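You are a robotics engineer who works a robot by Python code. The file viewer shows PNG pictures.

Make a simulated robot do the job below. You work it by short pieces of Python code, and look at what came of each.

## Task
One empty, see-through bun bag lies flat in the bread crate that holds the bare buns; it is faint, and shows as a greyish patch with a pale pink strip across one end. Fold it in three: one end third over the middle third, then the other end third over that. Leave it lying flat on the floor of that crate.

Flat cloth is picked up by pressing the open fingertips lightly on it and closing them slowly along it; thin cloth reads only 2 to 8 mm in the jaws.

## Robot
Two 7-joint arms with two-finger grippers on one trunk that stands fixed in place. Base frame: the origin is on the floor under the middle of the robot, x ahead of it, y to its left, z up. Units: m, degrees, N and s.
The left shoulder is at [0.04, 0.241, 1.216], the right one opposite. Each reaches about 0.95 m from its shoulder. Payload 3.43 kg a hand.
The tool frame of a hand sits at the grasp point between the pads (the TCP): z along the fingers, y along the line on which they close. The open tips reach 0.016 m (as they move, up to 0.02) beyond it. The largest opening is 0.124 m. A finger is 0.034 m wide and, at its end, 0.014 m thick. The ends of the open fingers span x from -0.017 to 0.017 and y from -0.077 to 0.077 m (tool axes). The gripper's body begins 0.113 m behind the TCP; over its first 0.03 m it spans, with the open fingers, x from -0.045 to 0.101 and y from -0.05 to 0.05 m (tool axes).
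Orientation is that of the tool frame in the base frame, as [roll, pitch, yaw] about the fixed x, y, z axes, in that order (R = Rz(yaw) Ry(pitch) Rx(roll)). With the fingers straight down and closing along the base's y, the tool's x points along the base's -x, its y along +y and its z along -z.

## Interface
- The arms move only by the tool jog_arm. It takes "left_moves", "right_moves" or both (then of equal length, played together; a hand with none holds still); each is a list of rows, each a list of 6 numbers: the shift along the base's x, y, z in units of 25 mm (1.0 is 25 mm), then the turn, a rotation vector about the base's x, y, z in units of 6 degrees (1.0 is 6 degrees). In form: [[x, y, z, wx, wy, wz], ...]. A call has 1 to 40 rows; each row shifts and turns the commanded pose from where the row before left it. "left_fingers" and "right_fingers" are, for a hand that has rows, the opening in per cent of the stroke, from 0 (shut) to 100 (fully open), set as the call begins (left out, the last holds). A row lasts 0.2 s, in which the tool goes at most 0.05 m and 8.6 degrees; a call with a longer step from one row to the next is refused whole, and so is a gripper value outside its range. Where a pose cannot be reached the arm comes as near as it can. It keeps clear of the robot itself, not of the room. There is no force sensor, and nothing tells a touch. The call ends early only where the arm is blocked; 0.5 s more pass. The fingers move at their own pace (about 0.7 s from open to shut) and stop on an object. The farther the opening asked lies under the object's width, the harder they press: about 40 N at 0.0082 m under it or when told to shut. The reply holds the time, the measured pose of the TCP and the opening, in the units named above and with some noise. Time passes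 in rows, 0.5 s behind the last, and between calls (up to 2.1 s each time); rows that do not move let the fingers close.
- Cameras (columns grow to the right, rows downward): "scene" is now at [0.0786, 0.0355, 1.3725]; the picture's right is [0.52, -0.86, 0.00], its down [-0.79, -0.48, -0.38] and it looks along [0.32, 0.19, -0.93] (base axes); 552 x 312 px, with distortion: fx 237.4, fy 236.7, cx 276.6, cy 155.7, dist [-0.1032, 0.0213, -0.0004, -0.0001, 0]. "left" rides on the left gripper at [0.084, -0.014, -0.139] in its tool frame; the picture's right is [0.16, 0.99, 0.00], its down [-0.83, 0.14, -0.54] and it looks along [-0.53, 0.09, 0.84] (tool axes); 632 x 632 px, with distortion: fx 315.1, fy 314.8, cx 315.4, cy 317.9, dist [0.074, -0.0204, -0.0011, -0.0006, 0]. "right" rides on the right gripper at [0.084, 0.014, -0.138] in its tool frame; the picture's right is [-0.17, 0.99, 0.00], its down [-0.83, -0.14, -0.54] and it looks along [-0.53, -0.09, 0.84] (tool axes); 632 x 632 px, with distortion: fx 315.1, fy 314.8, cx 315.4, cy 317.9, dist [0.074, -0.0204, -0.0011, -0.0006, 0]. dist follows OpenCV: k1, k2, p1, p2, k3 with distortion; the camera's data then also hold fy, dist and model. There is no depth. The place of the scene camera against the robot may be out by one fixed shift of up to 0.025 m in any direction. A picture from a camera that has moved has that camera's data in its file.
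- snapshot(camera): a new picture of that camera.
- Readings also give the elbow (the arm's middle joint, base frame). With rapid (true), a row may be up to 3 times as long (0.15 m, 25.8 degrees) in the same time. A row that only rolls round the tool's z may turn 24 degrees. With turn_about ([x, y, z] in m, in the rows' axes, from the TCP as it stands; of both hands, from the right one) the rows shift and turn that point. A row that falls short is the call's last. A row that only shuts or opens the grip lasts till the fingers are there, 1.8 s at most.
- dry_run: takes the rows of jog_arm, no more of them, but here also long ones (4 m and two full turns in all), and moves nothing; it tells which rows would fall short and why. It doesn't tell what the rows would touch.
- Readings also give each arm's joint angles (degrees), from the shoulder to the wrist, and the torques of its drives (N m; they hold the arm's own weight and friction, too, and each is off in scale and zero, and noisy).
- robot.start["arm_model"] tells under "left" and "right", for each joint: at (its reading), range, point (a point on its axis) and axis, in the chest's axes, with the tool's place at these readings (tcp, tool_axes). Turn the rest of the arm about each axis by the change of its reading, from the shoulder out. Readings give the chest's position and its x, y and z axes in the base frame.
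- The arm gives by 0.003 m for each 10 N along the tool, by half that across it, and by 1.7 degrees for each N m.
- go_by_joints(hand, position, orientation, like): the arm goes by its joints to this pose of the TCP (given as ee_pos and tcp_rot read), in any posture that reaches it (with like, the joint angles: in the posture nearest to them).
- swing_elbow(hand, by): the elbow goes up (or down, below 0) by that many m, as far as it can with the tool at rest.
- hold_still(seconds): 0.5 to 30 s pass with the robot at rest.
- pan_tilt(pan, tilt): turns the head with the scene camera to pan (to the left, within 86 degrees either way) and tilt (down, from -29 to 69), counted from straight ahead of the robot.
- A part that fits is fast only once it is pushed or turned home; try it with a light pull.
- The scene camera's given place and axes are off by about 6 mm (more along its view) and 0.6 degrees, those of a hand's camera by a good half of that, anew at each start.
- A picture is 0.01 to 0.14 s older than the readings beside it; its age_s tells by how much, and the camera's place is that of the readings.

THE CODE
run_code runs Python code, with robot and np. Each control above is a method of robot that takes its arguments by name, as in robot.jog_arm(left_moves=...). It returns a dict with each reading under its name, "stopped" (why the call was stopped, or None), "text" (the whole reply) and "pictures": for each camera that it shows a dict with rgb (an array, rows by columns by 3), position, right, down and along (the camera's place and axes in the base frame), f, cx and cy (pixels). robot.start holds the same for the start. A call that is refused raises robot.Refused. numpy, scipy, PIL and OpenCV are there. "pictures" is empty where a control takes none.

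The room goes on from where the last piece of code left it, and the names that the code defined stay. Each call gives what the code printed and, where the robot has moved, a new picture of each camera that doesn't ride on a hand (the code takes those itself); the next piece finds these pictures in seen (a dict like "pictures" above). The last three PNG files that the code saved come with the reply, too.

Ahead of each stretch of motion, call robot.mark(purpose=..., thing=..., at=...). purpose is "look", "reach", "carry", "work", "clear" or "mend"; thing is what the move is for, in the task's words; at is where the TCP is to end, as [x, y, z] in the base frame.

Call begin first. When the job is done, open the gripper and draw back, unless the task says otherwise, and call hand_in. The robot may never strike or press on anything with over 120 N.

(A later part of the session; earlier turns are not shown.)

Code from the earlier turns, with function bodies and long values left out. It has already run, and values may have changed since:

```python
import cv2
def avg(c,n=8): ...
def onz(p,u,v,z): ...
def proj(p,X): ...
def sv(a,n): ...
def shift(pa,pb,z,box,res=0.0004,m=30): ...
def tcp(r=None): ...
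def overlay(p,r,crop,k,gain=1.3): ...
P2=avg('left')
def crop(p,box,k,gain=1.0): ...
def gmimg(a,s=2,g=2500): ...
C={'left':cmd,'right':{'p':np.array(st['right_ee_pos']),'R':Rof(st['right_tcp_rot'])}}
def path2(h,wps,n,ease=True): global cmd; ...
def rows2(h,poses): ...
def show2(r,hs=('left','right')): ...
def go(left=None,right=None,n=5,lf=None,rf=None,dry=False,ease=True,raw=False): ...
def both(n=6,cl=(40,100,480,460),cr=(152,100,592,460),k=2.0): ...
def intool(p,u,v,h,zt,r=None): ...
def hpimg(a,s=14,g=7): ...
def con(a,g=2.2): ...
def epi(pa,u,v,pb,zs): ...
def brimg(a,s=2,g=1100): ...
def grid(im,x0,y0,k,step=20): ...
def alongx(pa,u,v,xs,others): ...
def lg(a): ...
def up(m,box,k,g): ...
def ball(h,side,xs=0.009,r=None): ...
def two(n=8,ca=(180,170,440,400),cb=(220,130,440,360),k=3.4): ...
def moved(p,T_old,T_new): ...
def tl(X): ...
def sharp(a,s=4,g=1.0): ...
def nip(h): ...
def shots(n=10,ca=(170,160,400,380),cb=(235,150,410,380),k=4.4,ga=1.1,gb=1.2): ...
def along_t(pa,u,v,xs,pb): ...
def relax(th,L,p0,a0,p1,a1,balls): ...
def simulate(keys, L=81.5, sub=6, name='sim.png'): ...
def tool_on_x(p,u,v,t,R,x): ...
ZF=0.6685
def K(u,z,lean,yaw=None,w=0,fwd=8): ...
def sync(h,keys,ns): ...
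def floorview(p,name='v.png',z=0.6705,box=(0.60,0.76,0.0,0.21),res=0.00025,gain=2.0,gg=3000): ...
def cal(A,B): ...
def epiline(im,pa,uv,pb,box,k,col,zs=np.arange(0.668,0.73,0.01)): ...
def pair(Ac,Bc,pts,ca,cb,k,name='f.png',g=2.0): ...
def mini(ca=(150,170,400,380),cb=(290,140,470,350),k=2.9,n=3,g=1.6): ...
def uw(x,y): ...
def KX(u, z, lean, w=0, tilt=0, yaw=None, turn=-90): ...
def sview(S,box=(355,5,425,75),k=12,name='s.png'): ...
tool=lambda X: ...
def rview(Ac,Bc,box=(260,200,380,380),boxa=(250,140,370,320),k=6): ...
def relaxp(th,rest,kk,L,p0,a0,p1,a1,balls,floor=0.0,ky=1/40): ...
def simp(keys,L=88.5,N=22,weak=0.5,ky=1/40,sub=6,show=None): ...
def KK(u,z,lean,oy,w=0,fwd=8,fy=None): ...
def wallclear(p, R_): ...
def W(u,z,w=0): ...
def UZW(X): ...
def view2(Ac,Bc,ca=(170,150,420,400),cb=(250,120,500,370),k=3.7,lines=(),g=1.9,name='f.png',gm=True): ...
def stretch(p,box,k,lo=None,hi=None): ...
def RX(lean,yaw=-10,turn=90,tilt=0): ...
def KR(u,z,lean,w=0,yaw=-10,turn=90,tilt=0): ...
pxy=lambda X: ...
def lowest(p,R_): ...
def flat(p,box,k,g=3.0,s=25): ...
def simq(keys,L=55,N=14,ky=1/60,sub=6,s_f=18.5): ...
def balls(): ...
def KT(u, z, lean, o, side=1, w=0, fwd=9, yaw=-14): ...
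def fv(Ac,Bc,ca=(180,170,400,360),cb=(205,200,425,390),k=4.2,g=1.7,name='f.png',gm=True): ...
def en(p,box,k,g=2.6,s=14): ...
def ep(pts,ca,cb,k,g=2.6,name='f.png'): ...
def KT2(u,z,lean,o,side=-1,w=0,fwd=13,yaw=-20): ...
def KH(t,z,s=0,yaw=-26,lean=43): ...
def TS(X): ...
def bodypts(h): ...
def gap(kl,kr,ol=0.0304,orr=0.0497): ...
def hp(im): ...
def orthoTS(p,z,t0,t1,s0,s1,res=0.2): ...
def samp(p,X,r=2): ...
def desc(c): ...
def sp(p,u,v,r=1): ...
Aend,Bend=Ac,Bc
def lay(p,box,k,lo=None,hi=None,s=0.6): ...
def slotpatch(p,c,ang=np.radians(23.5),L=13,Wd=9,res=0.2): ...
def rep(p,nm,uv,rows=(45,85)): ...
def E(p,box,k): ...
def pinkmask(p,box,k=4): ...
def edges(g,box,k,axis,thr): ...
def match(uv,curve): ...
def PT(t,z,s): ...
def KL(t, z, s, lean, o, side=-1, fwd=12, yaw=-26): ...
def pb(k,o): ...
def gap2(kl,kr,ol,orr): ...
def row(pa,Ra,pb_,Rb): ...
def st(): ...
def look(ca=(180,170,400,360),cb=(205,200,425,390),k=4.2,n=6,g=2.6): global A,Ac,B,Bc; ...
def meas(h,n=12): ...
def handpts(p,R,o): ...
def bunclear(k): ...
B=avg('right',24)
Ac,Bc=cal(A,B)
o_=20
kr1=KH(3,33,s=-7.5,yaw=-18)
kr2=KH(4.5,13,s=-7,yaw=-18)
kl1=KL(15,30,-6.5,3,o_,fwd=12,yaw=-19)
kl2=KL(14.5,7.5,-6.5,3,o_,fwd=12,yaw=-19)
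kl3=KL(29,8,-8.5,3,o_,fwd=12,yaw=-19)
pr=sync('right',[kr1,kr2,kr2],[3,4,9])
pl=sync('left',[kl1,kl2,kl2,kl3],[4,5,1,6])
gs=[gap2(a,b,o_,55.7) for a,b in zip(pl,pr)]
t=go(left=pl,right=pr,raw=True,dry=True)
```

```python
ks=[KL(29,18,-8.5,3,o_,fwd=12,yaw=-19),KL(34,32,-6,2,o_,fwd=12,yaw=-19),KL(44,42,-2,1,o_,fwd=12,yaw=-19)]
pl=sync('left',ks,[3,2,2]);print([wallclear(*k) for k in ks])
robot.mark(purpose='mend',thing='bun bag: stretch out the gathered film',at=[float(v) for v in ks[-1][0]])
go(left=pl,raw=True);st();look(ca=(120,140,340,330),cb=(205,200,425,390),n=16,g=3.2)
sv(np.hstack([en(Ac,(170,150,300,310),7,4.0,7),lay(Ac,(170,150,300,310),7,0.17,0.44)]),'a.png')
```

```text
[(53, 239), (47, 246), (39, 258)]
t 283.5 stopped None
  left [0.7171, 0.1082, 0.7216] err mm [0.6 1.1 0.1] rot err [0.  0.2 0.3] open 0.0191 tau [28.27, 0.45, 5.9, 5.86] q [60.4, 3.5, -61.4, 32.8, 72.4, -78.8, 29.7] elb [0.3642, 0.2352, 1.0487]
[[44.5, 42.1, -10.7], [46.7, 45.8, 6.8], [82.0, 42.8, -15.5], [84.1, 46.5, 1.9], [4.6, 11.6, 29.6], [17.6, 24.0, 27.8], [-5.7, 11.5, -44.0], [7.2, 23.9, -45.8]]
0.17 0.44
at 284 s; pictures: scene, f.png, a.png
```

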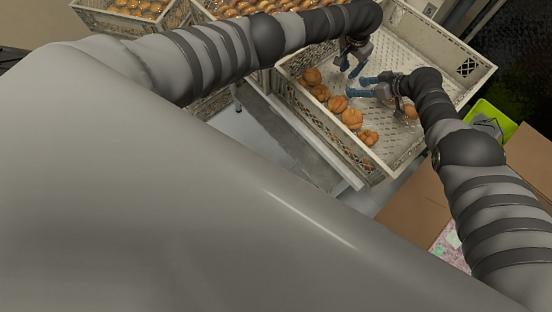

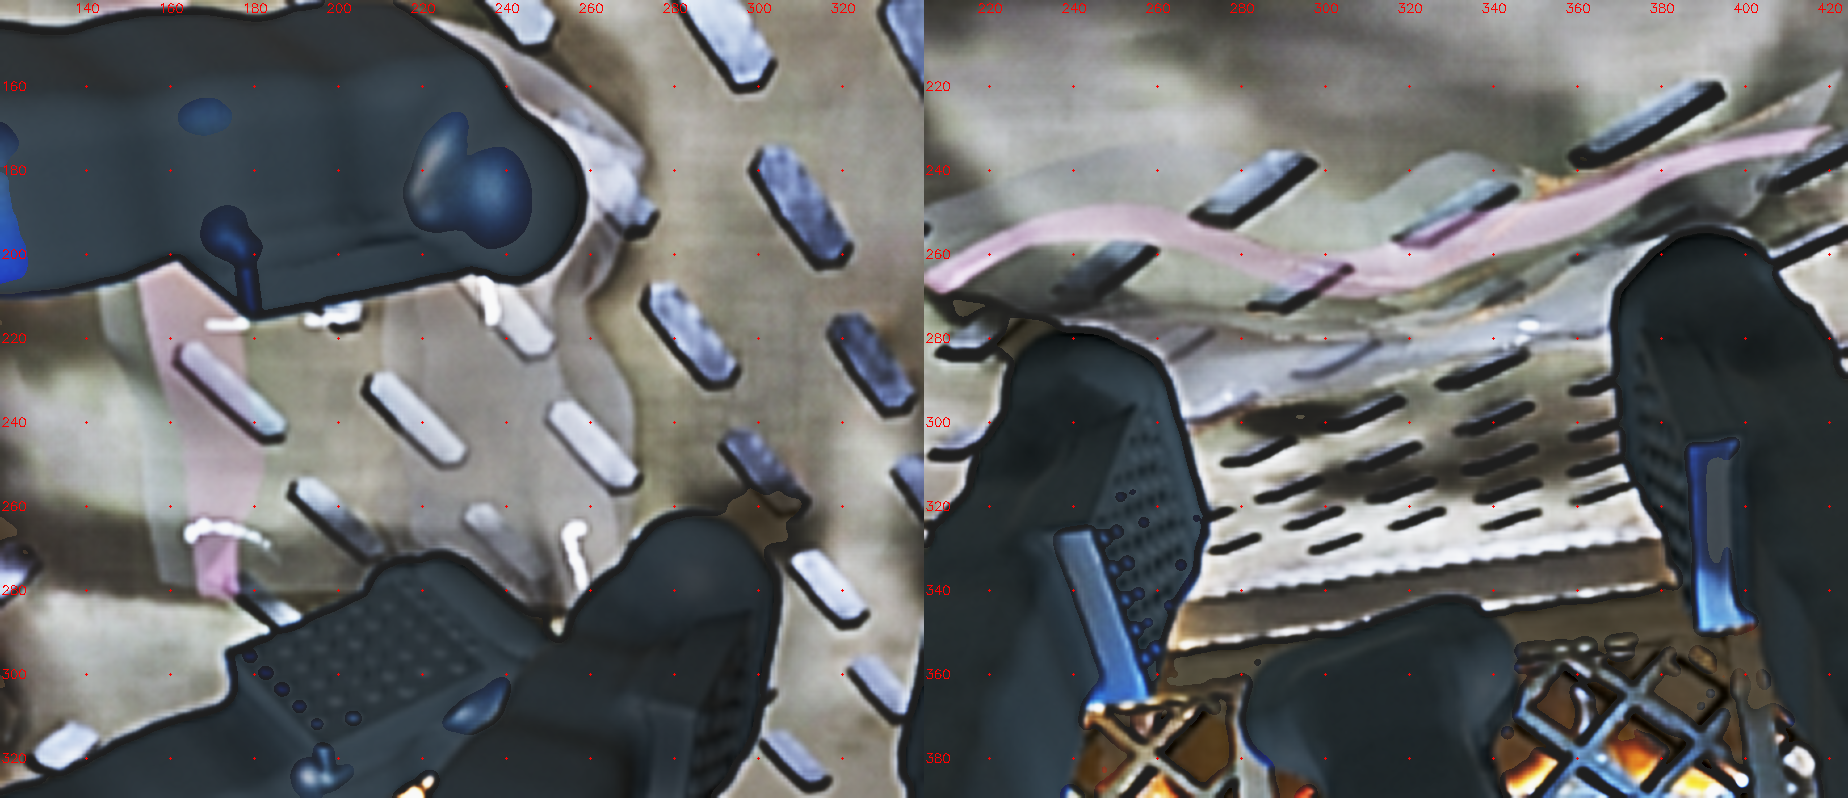

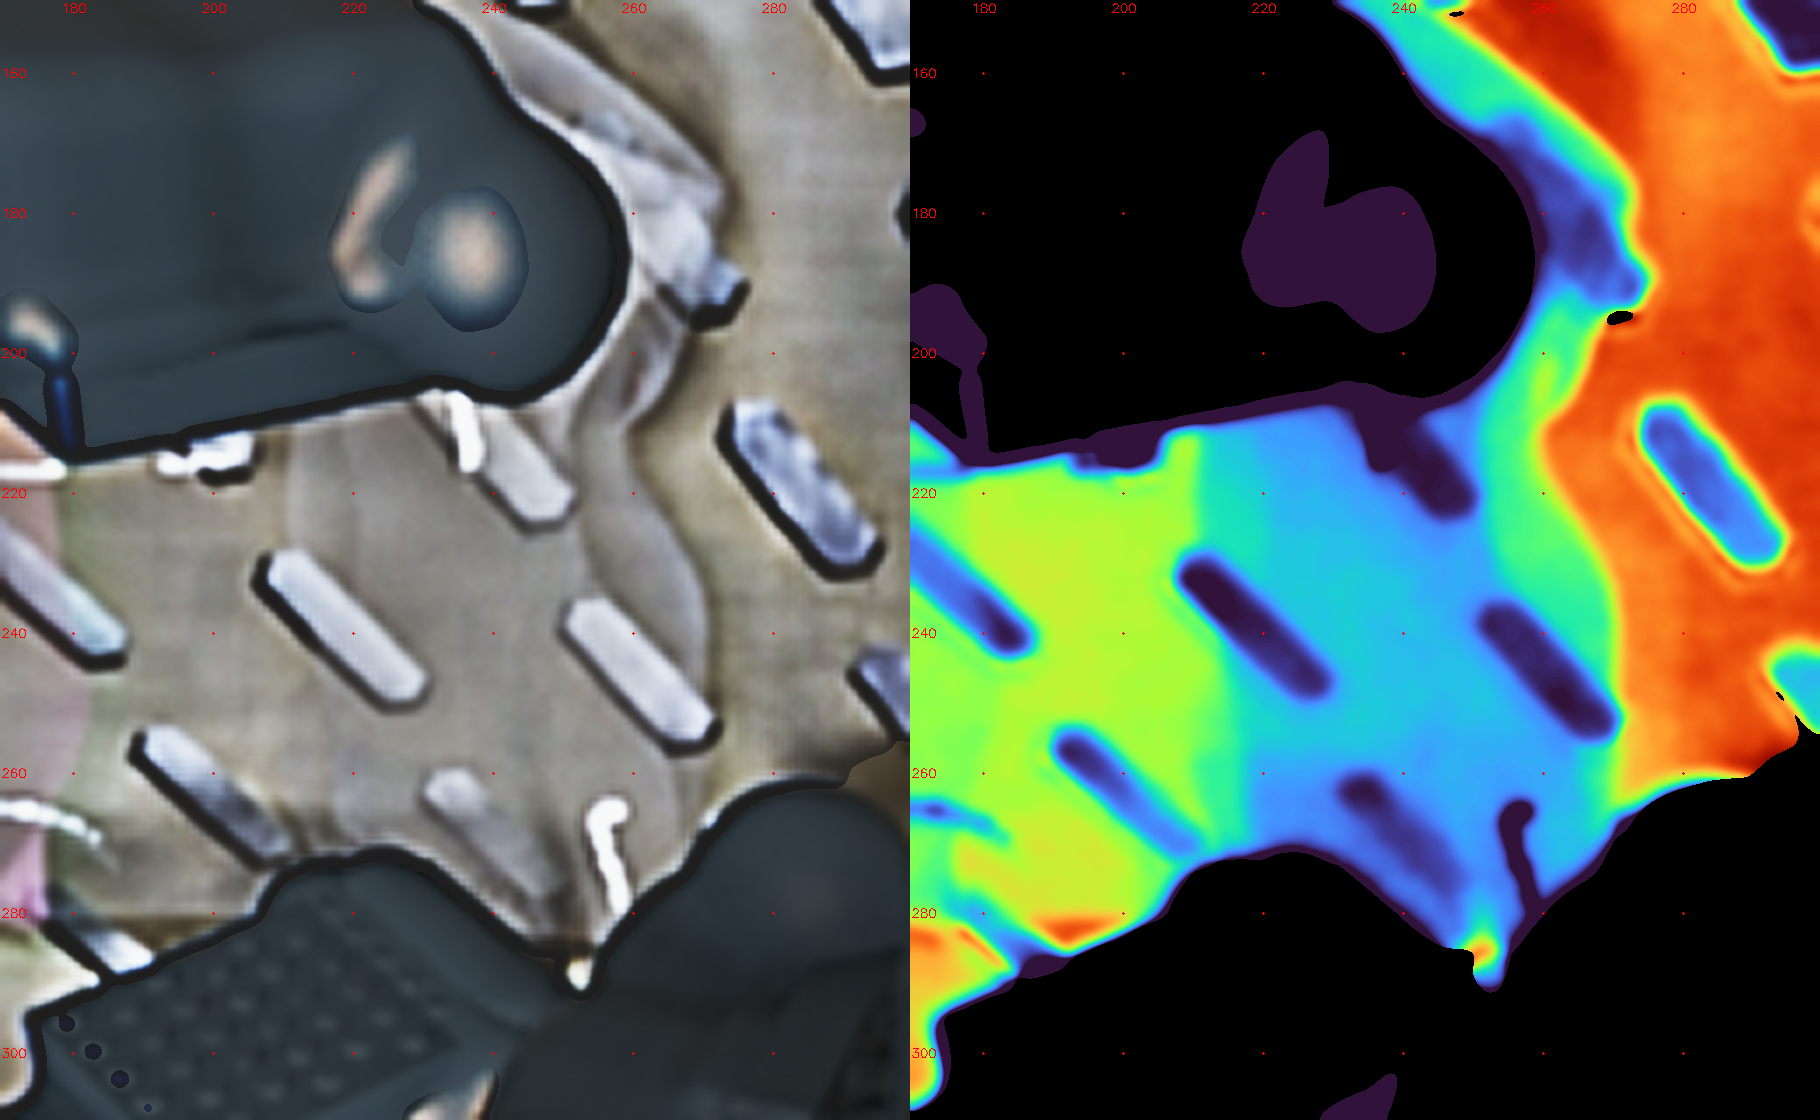

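```python
for nm,uv in [('edge',(210,218)),('edge2',(221,220)),('edge',(217,262)),('heel near',(273,178)),('heel',(267,200)),('notch',(259,212)),('heel',(270,238)),('heel',(268,265)),('lip end',(143,215)),('lip end',(156,270)),('pink in',(178,225))]: print(nm,TS(onz(Ac,*uv,ZF+0.003)))
```

```text
edge [ -4.3   3.  -13.1]
edge2 [  1.6   3.  -13.8]
edge [ 1.1  3.  15.8]
heel near [ 25.3   3.  -45.3]
heel [ 24.3   3.  -33.1]
notch [ 21.2   3.  -25.1]
heel [ 29.8   3.  -11. ]
heel [31.9  3.   8.3]
lip end [-39.4   3.   -3.5]
lip end [-35.3   3.   34. ]
pink in [-21.4   3.   -3.1]
at 284 s; pictures: none, as the robot has not moved
```

```python
Aprev,Bprev=Ac,Bc
k1=KL(40,20,6,3,o_,fwd=13,yaw=-19);k2=KL(39.5,9,6,3,o_,fwd=13,yaw=-19)
pl=sync('left',[k1,k2],[3,4]);kr=(C['right']['p'],C['right']['R'])
print(pb(k2,o_),[gap2(a,kr,o_,55.7) for a in (k1,k2)],wallclear(*k2))
t=go(left=pl,raw=True,dry=True)
if 'every row' in t:
    robot.mark(purpose='mend',thing='bun bag: smooth the first fold outward',at=[float(v) for v in k2[0]])
    go(left=pl,raw=True);st();look(ca=(140,160,360,350),cb=(205,200,425,390),n=16,g=3.2)
    d=np.abs(Bc['rgb']-Bprev['rgb']).mean(2);sv(np.vstack([en(Bprev,(240,235,390,315),10,3.5,8),en(Bc,(240,235,390,315),10,3.5,8)]),'b.png')
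```

```text
[[38.6, 9.0, -2.7], [40.4, 13.0, 14.7], [76.8, 11.0, -7.4], [78.7, 15.1, 10.0]] ['fingers 4.7 body 40.4', 'fingers 4.2 body 38.2'] (44, 248)
every row is in reach
t 285.5 stopped None
  left [0.7217, 0.101, 0.6901] err mm [0.2 1.7 0.8] rot err [0.  0.1 0.2] open 0.0191 tau [28.35, -1.32, 2.9, 5.09] q [63.3, -7.4, -62.0, 8.8, 69.8, -65.0, 16.1] elb [0.3666, 0.1672, 1.0681]
[[40.6, 9.8, -3.3], [42.6, 13.9, 14.2], [77.9, 11.8, -8.0], [79.9, 15.8, 9.4], [4.6, 11.6, 29.6], [17.6, 23.9, 27.8], [-5.8, 11.5, -44.0], [7.2, 23.9, -45.8]]
at 285 s; pictures: scene, f.png, b.png
```

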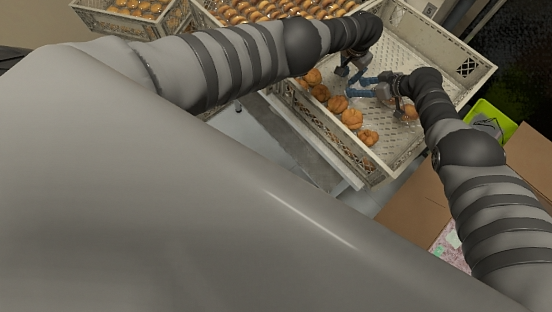

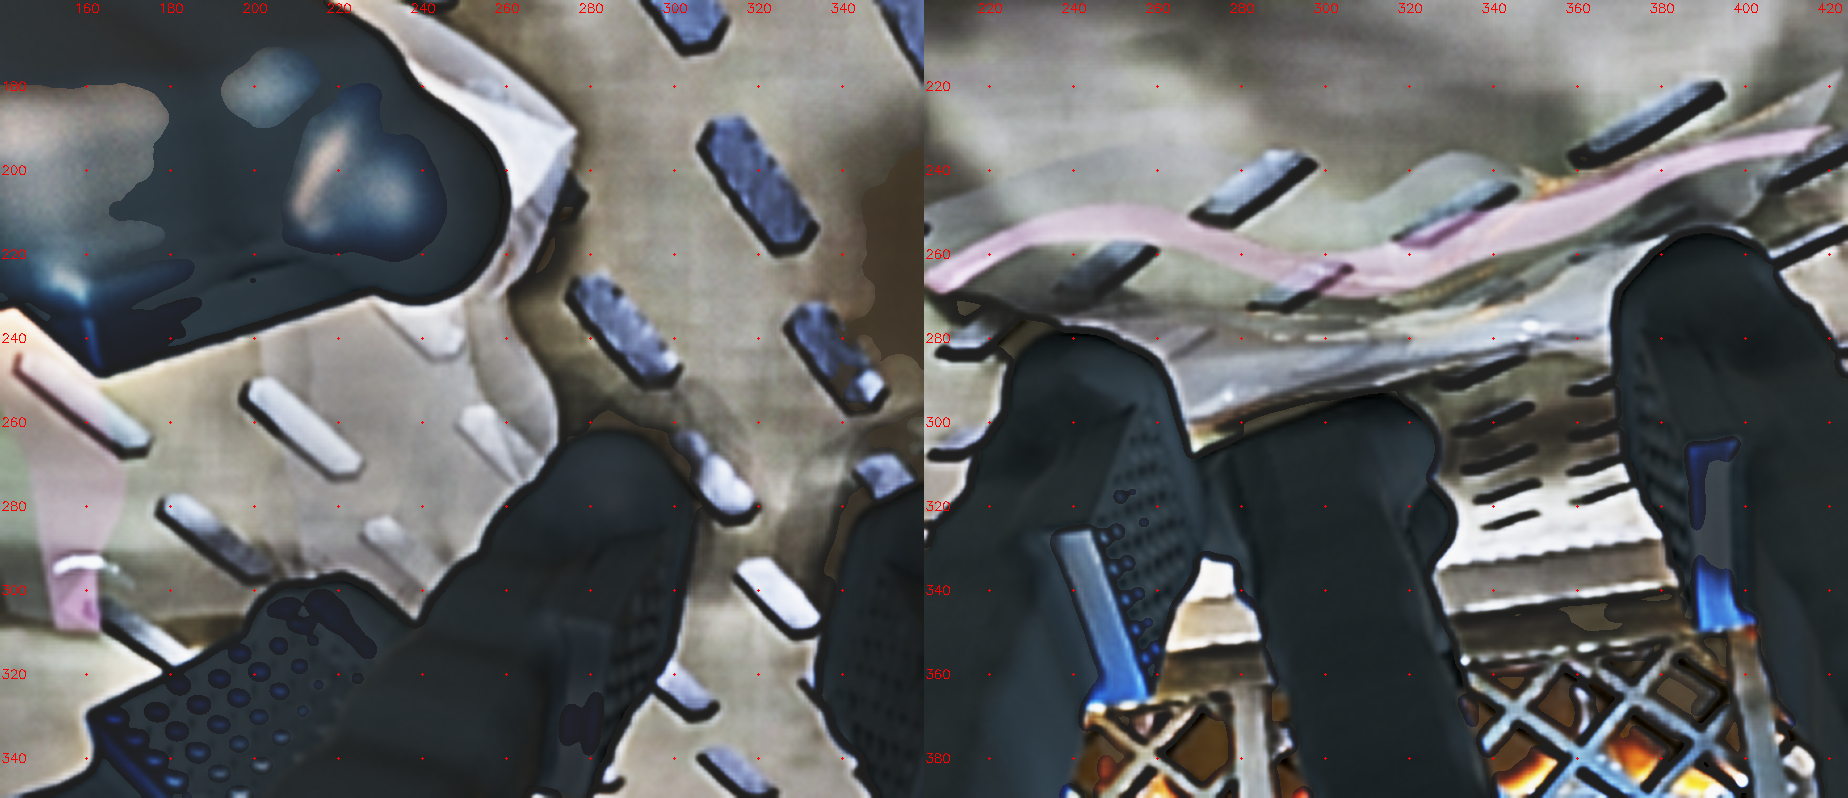

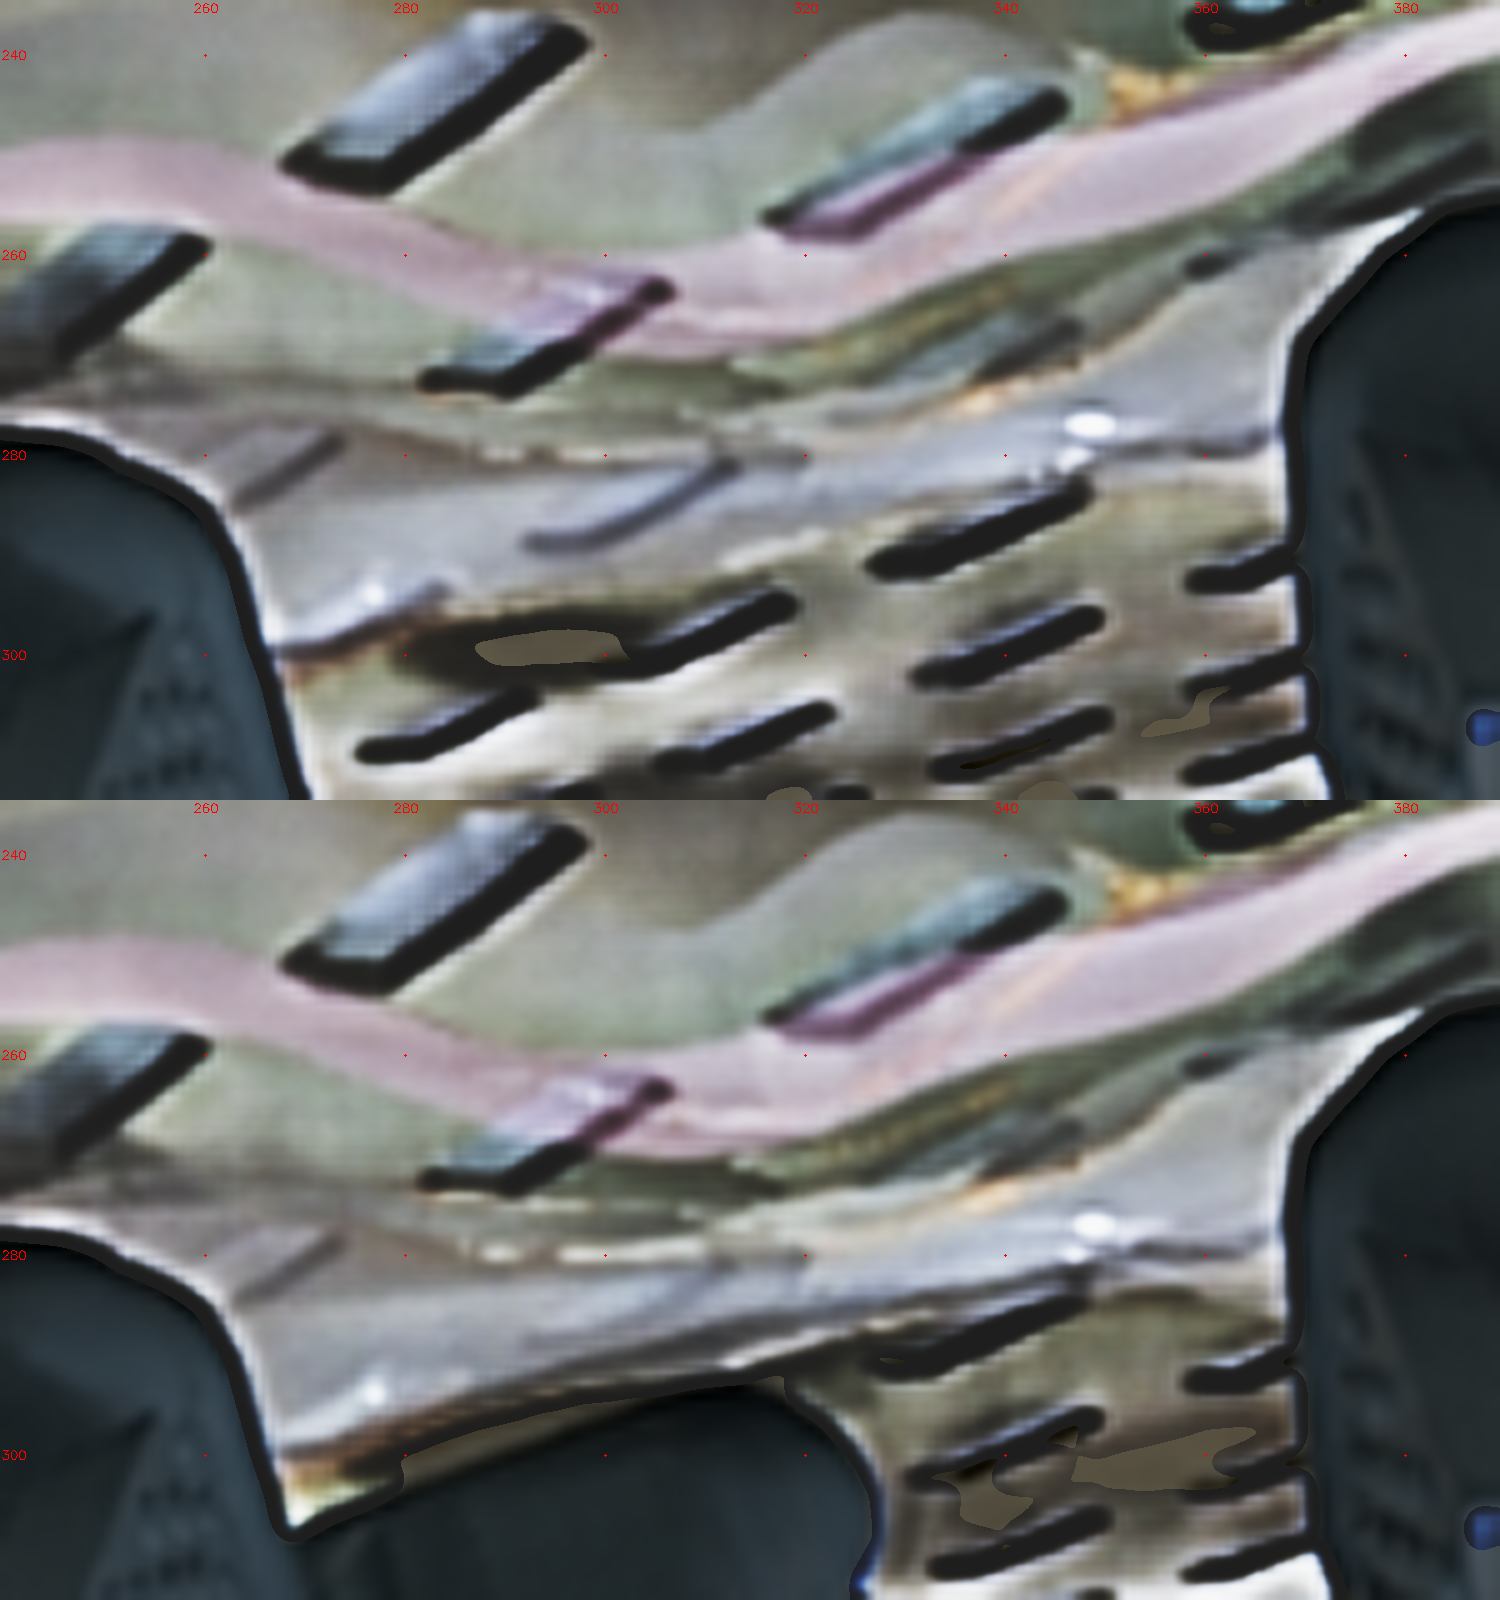

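```python
A=avg('left',40);Ac,Bc=cal(A,B)
def rep2(p,nm,uv,rows=(40,90)):
    c=onz(p,*uv,ZF);q=slotpatch(p,c,Wd=10);pr_=q[rows[0]:rows[1]].mean(0);y=pr_.mean(1);rb=pr_[:,0]+0.5*pr_[:,1]-1.5*pr_[:,2]-0.2*y
    out=(rb[10:22].mean(),rb[80:92].mean());cen=rb[40:58].min()
    return '%-10s out %.1f %.1f in %.1f  diff %.1f   y %.0f %.0f %.0f'%(nm,*out,cen,np.mean(out)-cen,y[10:22].mean(),y[45:55].mean(),y[80:92].mean()),q
qs=[]
for p,L_ in ((Aprev,[('bare',(284,220)),('bare',(309,188)),('bare',(317,278)),('lip',(198,262)),('edge',(218,240)),('light',(243,215)),('heel',(260,245)),('light',(238,268))]),(Ac,[('bare',(288,238)),('lip',(190,287)),('edge',(212,261)),('light',(236,290))]),(Aend,[('bare',(286,144)),('light',(273,210))])):
    for nm,uv in L_:
        s_,q=rep2(p,nm,uv);print(s_);qs.append(np.clip((q-150)*2.5+140,0,255))
    print()
for nm,px in [('bare',(450,143)),('body',(384,197)),('body',(402,281)),('body',(338,335)),('body',(425,365)),('lip',(472,226)),('lip',(494,310))]:
    print(rep2(P2,nm,proj(P2,np.array([0.77-px[1]*0.00027,0.16-px[0]*0.00027,ZF])))[0])
sv(cv2.resize(np.hstack(qs),None,fx=1.35,fy=1.35),'b.png')
sv(np.hstack([en(Ac,(170,160,300,320),7,4.5,7),lay(Ac,(170,160,300,320),7,0.19,0.36)]),'a.png')
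```

```text
bare       out 22.4 23.2 in 0.4  diff 22.4   y 111 124 130
bare       out 23.1 23.4 in 0.3  diff 23.0   y 120 112 114
bare       out 21.8 14.7 in -3.7  diff 21.9   y 146 168 128
lip        out 15.1 15.9 in -1.0  diff 16.5   y 150 138 136
edge       out 7.0 15.4 in -4.6  diff 15.9   y 154 173 155
light      out -0.1 4.5 in -7.9  diff 10.1   y 121 174 153
heel       out 13.9 6.0 in -4.4  diff 14.4   y 135 171 157
light      out 4.2 -4.5 in -2.9  diff 2.8   y 148 143 95

bare       out 19.9 17.0 in 1.3  diff 17.1   y 91 86 84
lip        out 14.1 16.6 in 0.2  diff 15.2   y 143 127 134
edge       out 5.4 14.1 in -3.7  diff 13.5   y 146 170 146
light      out 2.1 -0.6 in -2.6  diff 3.4   y 141 141 125

bare       out 21.0 21.1 in -8.4  diff 29.4   y 155 188 142
light      out 4.2 3.5 in -4.8  diff 8.7   y 153 170 153

bare       out 19.3 22.6 in -0.9  diff 21.9   y 158 152 169
body       out 11.7 13.1 in -1.5  diff 13.9   y 148 158 150
body       out 14.0 13.0 in -4.2  diff 17.7   y 155 167 154
body       out 12.7 14.2 in -4.3  diff 17.8   y 151 176 157
body       out 14.5 18.4 in -4.2  diff 20.6   y 158 176 162
lip        out 16.2 18.4 in -2.8  diff 20.1   y 156 158 159
lip        out 19.1 17.9 in -3.8  diff 22.3   y 160 161 160
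0.19 0.36
at 285 s; pictures: b.png, a.png
```

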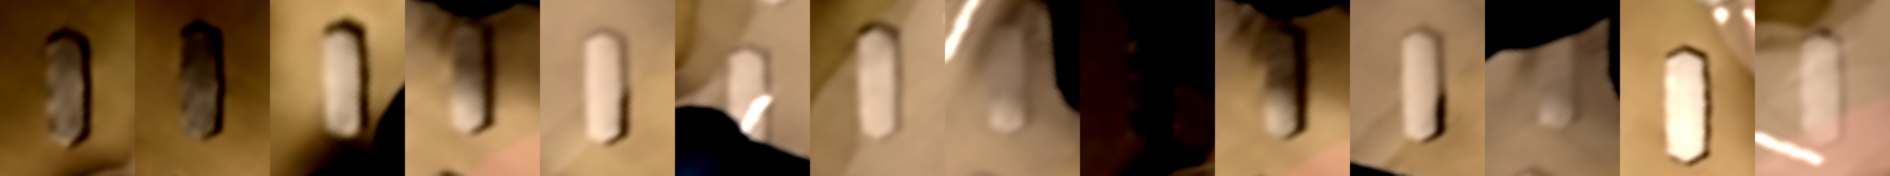

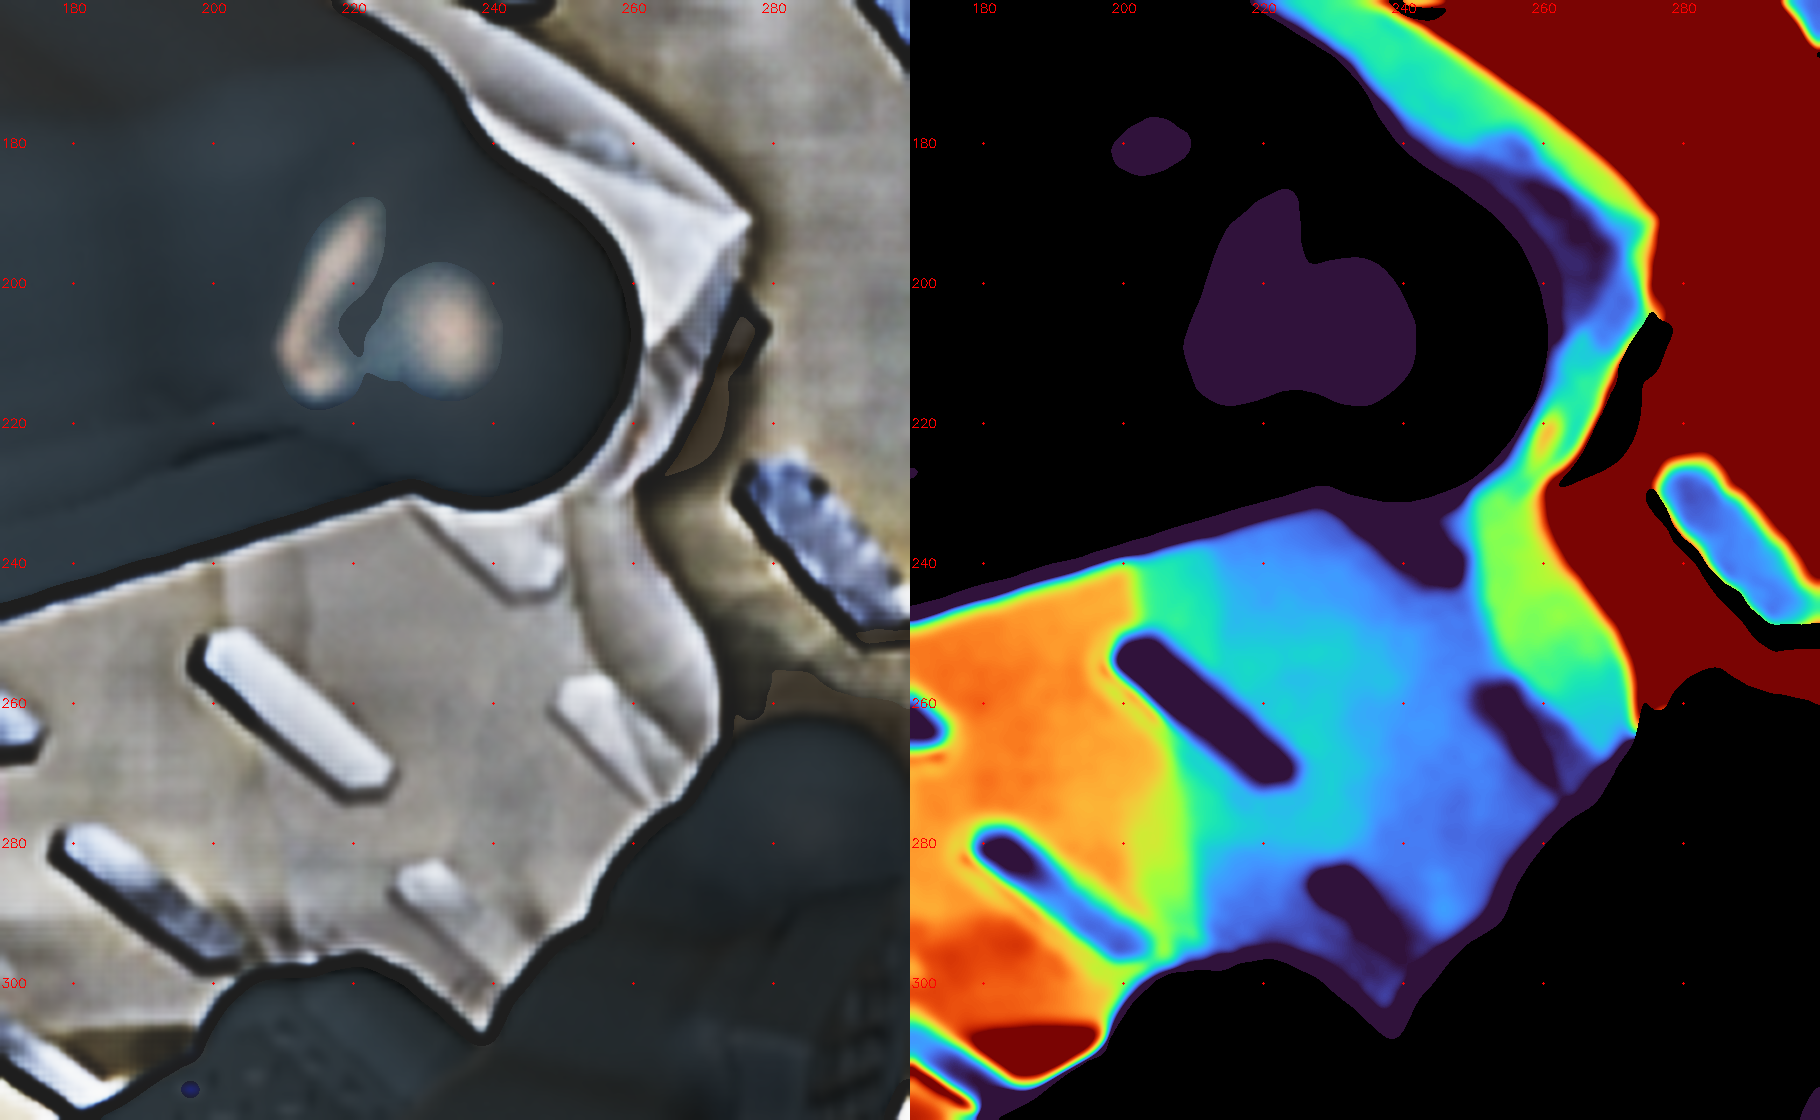

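```python
B=avg('right',40);Ac,Bc=cal(A,B)
ptsA=[(201.5,243),(212.5,243),(210,285),(251,240),(262,238),(272,258),(257,255)]
ep(ptsA,(185,215,285,310),(255,250,375,310),8.3,g=4.0)
c=crop(Bc,(255,250,375,310),15).astype(np.float32);c=sharp(c,13,1.6)
sv(grid(np.clip((c-160)*3.0+140,0,255),255,250,15),'b.png')
for uv in ptsA: print(uv,TS(onz(Ac,*uv,ZF+0.003)))
```

```text
(201.5, 243) [ -4.2   3.  -10.2]
(212.5, 243) [  0.8   3.  -11.7]
(210, 285) [ 0.6  3.  15.4]
(251, 240) [ 18.    3.  -18.6]
(262, 238) [ 22.9   3.  -21.1]
(272, 258) [ 29.4   3.  -11.2]
(257, 255) [ 22.    3.  -10.9]
at 285 s; pictures: f.png, b.png
```

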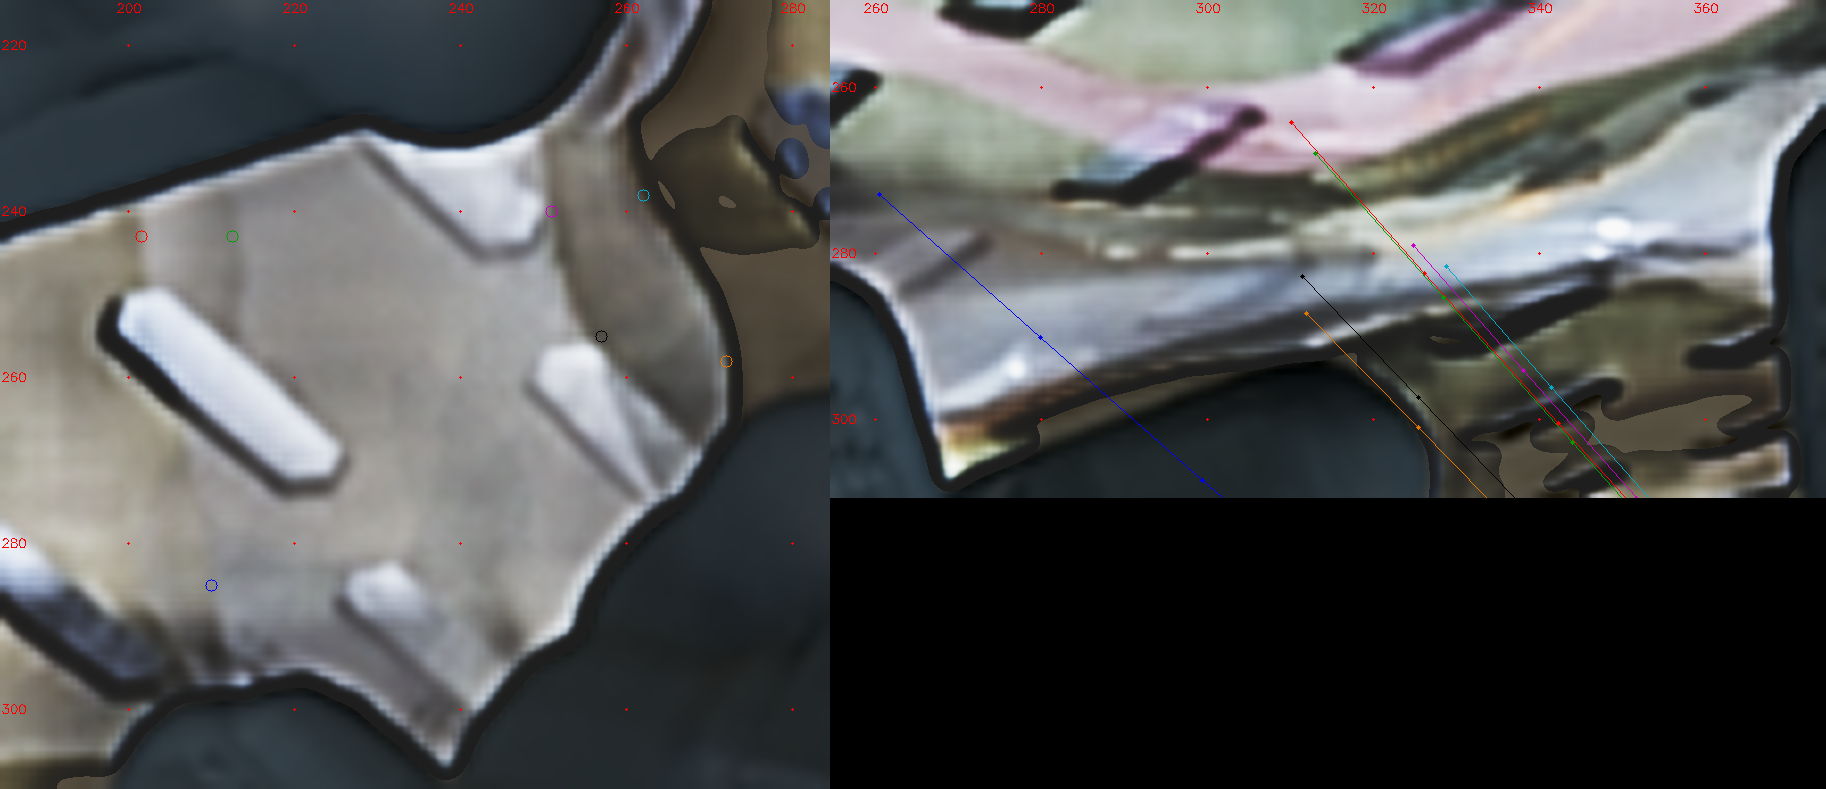

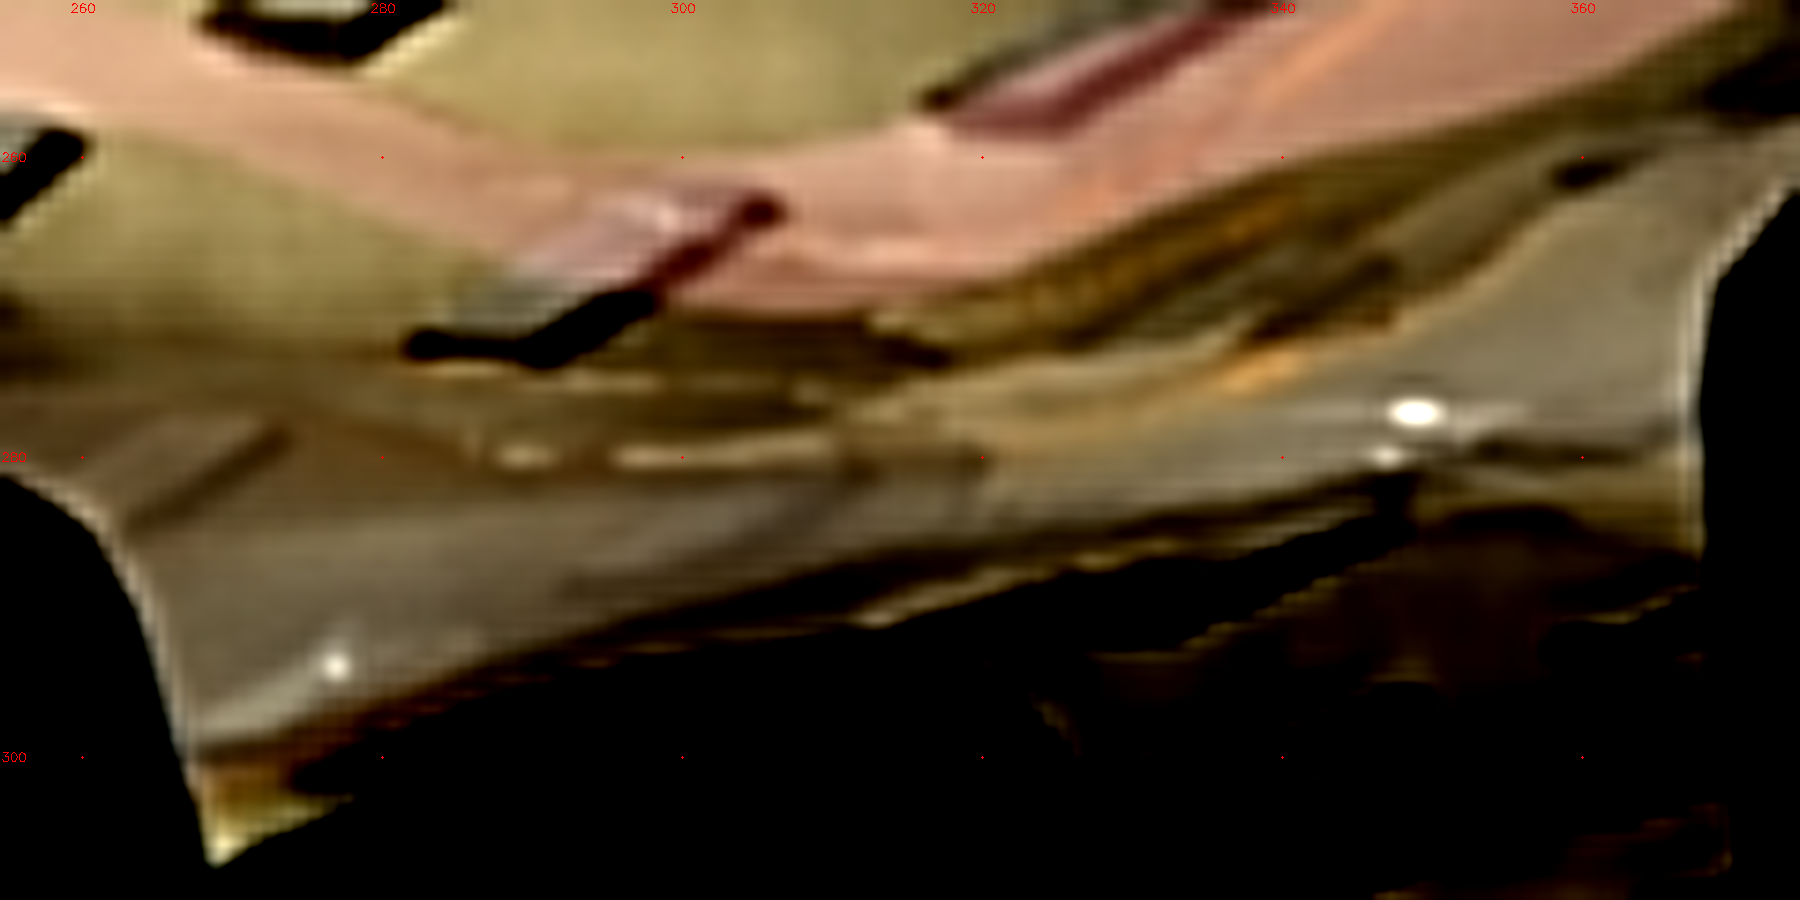

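```python
o_=20
kr1=KH(3,25,s=-7,yaw=-18);kr2=KH(-7,24,s=-5.5,yaw=-18);kr3=KH(-8,12.5,s=-5.5,yaw=-18)
kl1=KL(37,22,3,3,o_,fwd=13,yaw=-19);kl2=KL(6,24,-4,3,o_,fwd=13,yaw=-18);kl3=KL(3,7,-4,3,o_,fwd=13,yaw=-18)
pr=sync('right',[kr1,kr2,kr3,kr3],[2,2,3,4]);pl=sync('left',[kl1,kl2,kl3],[2,5,4])
gs=[gap2(a,b,o_,55.7) for a,b in zip(pl,pr)];print(gs,pb(kl3,o_))
t=go(left=pl,right=pr,raw=True,dry=True)
if 'every row' in t and min(float(g_.split()[1]) for g_ in gs)>3 and min(float(g_.split()[3]) for g_ in gs)>5:
    robot.mark(purpose='mend',thing='bun bag: open the zigzag first fold',at=[float(v) for v in kl3[0]])
    go(left=pl,right=pr,raw=True);st();look(ca=(190,170,410,360),cb=(205,200,425,390),n=12,g=3.2)
```

```text
['fingers 4.0 body 37.8', 'fingers 4.0 body 37.7', 'fingers 4.3 body 39.4', 'fingers 3.4 body 37.5', 'fingers 2.6 body 30.4', 'fingers 4.3 body 24.1', 'fingers 5.1 body 20.6', 'fingers 5.1 body 19.5', 'fingers 5.7 body 18.1', 'fingers 5.3 body 16.9', 'fingers 5.7 body 16.2'] [[1.9, 7.0, -12.7], [4.1, 11.0, 4.8], [40.0, 9.0, -18.0], [42.3, 13.1, -0.7]]
every row is in reach
at 285 s; pictures: scene
```

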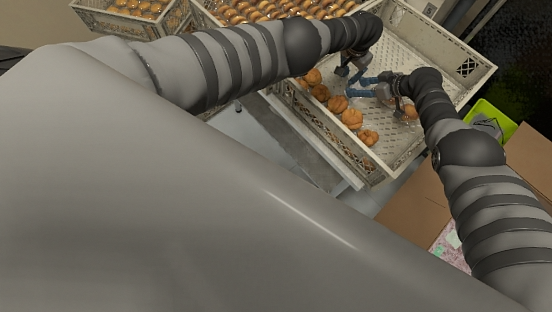

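```python
kl1=KL(38,22,-1,3,o_,fwd=13,yaw=-19);kl2=KL(6,24,-5,3,o_,fwd=13,yaw=-18);kl3=KL(3,7,-4.5,3,o_,fwd=13,yaw=-18)
pl=sync('left',[kl1,kl2,kl3],[2,5,4])
gs=[gap2(a,b,o_,55.7) for a,b in zip(pl,pr)];print(gs)
t=go(left=pl,right=pr,raw=True,dry=True)
if 'every row' in t and min(float(g_.split()[1]) for g_ in gs)>3 and min(float(g_.split()[3]) for g_ in gs)>5:
    robot.mark(purpose='mend',thing='bun bag: open the zigzag first fold',at=[float(v) for v in kl3[0]])
    go(left=pl,right=pr,raw=True);st();look(ca=(190,170,410,360),cb=(205,200,425,390),n=12,g=3.2)
```

```text
['fingers 5.1 body 39.0', 'fingers 4.2 body 39.5', 'fingers 6.7 body 41.0', 'fingers 6.8 body 38.6', 'fingers 5.0 body 30.9', 'fingers 5.7 body 24.3', 'fingers 6.0 body 20.8', 'fingers 5.9 body 19.5', 'fingers 6.3 body 18.0', 'fingers 5.8 body 16.9', 'fingers 6.1 body 16.3']
every row is in reach
t 288.0 stopped None
  left [0.6948, 0.0712, 0.6897] err mm [-0.9  0.   2.4] rot err [-0.2  0.4  0.1] open 0.0191 tau [23.06, -0.9, 5.24, 4.61] q [57.4, 1.4, -65.7, 35.1, 68.0, -75.5, 36.5] elb [0.3575, 0.2188, 1.0292]
  right [0.6836, 0.0384, 0.6924] err mm [-0.6  1.   4.8] rot err [ 0.4 -0.1  0.1] open 0.0557 tau [19.56, -1.84, 1.05, 4.18] q [50.2, -3.5, -34.1, 24.0, 86.1, -61.5, -60.2] elb [0.3356, -0.2015, 1.0031]
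[[1.8, 9.6, -14.1], [4.2, 13.5, 3.3], [39.1, 11.4, -19.5], [41.4, 15.3, -2.1], [-8.6, 11.2, 31.2], [4.4, 23.5, 29.3], [-19.0, 11.2, -42.4], [-6.1, 23.5, -44.2]]
at 288 s; pictures: scene, f.png
```

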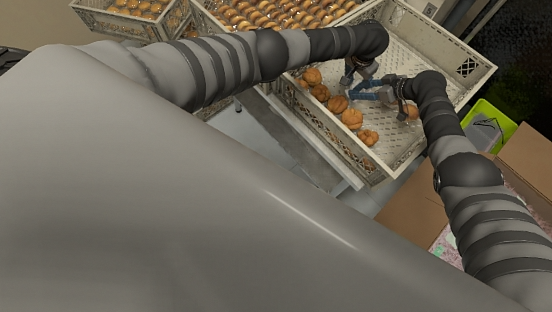

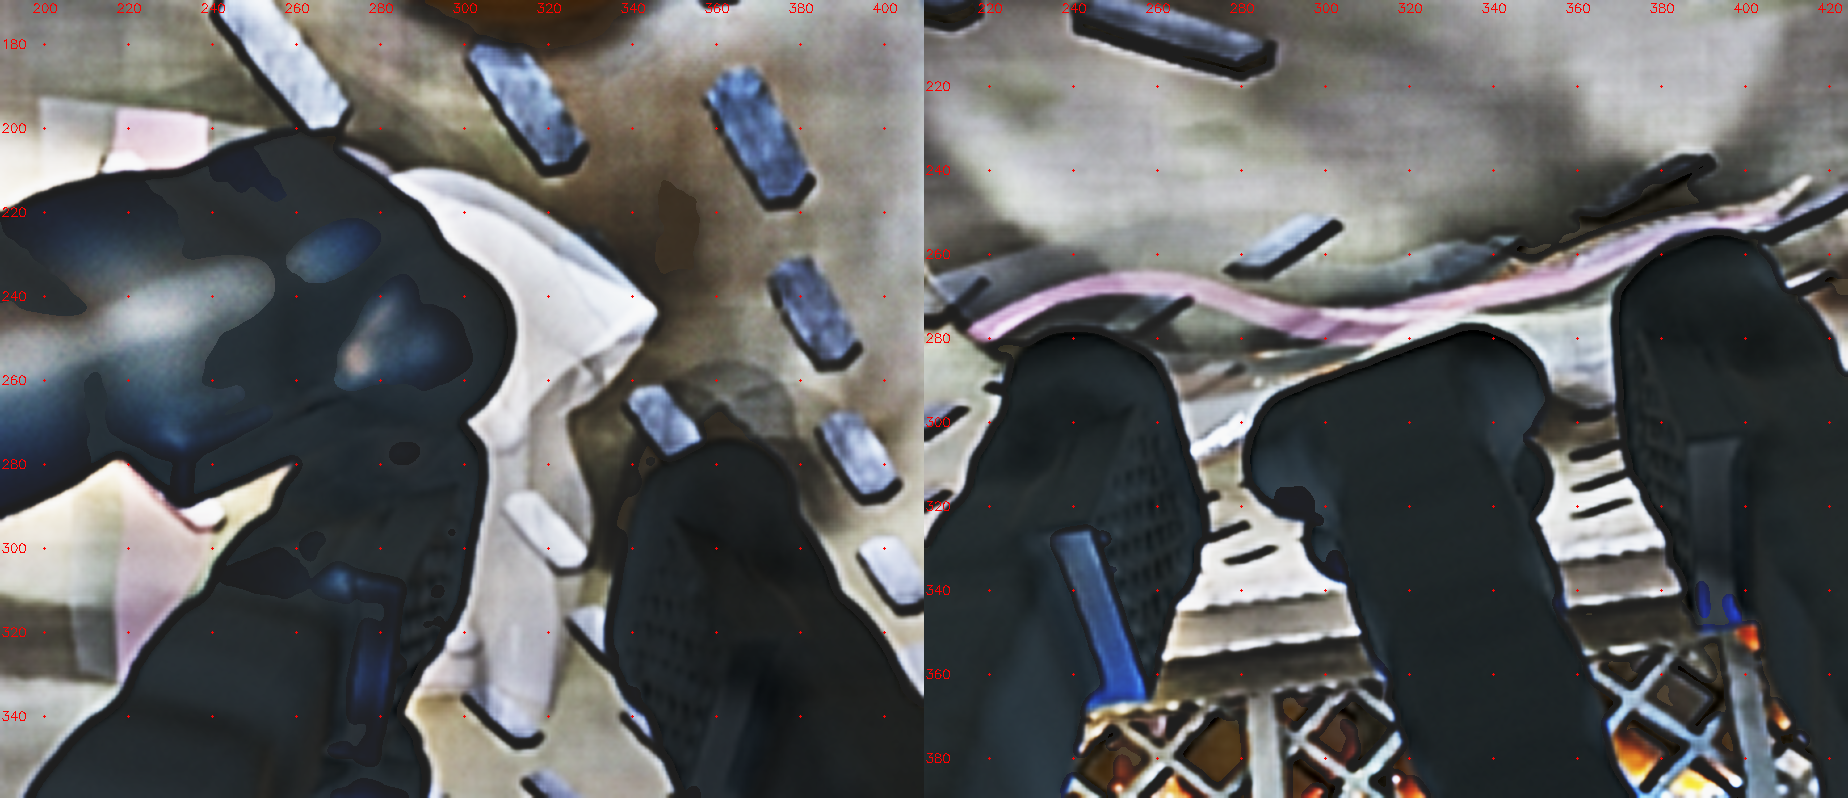

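```python
k=KL(21,6.5,-7,5,o_,fwd=13,yaw=-18)
pl=sync('left',[k],[7])
robot.mark(purpose='mend',thing='bun bag: open the zigzag first fold',at=[float(v) for v in k[0]])
go(left=pl,raw=True);st();look(ca=(170,170,390,360),cb=(205,200,425,390),n=12,g=3.2)
```

```text
t 289.8 stopped None
  left [0.7018, 0.0878, 0.6886] err mm [ 0.5 -0.3  1.2] rot err [-0.7  0.2 -0.2] open 0.0197 tau [23.27, 1.93, 4.85, 3.52] q [57.7, 2.1, -65.9, 34.8, 67.0, -75.1, 35.5] elb [0.3559, 0.2275, 1.0278]
[[19.9, 7.9, -15.2], [22.0, 11.9, 2.3], [57.7, 10.8, -20.4], [59.8, 14.8, -2.9], [-8.2, 11.2, 31.2], [4.7, 23.5, 29.4], [-18.7, 11.2, -42.3], [-5.7, 23.5, -44.2]]
at 290 s; pictures: scene, f.png
```

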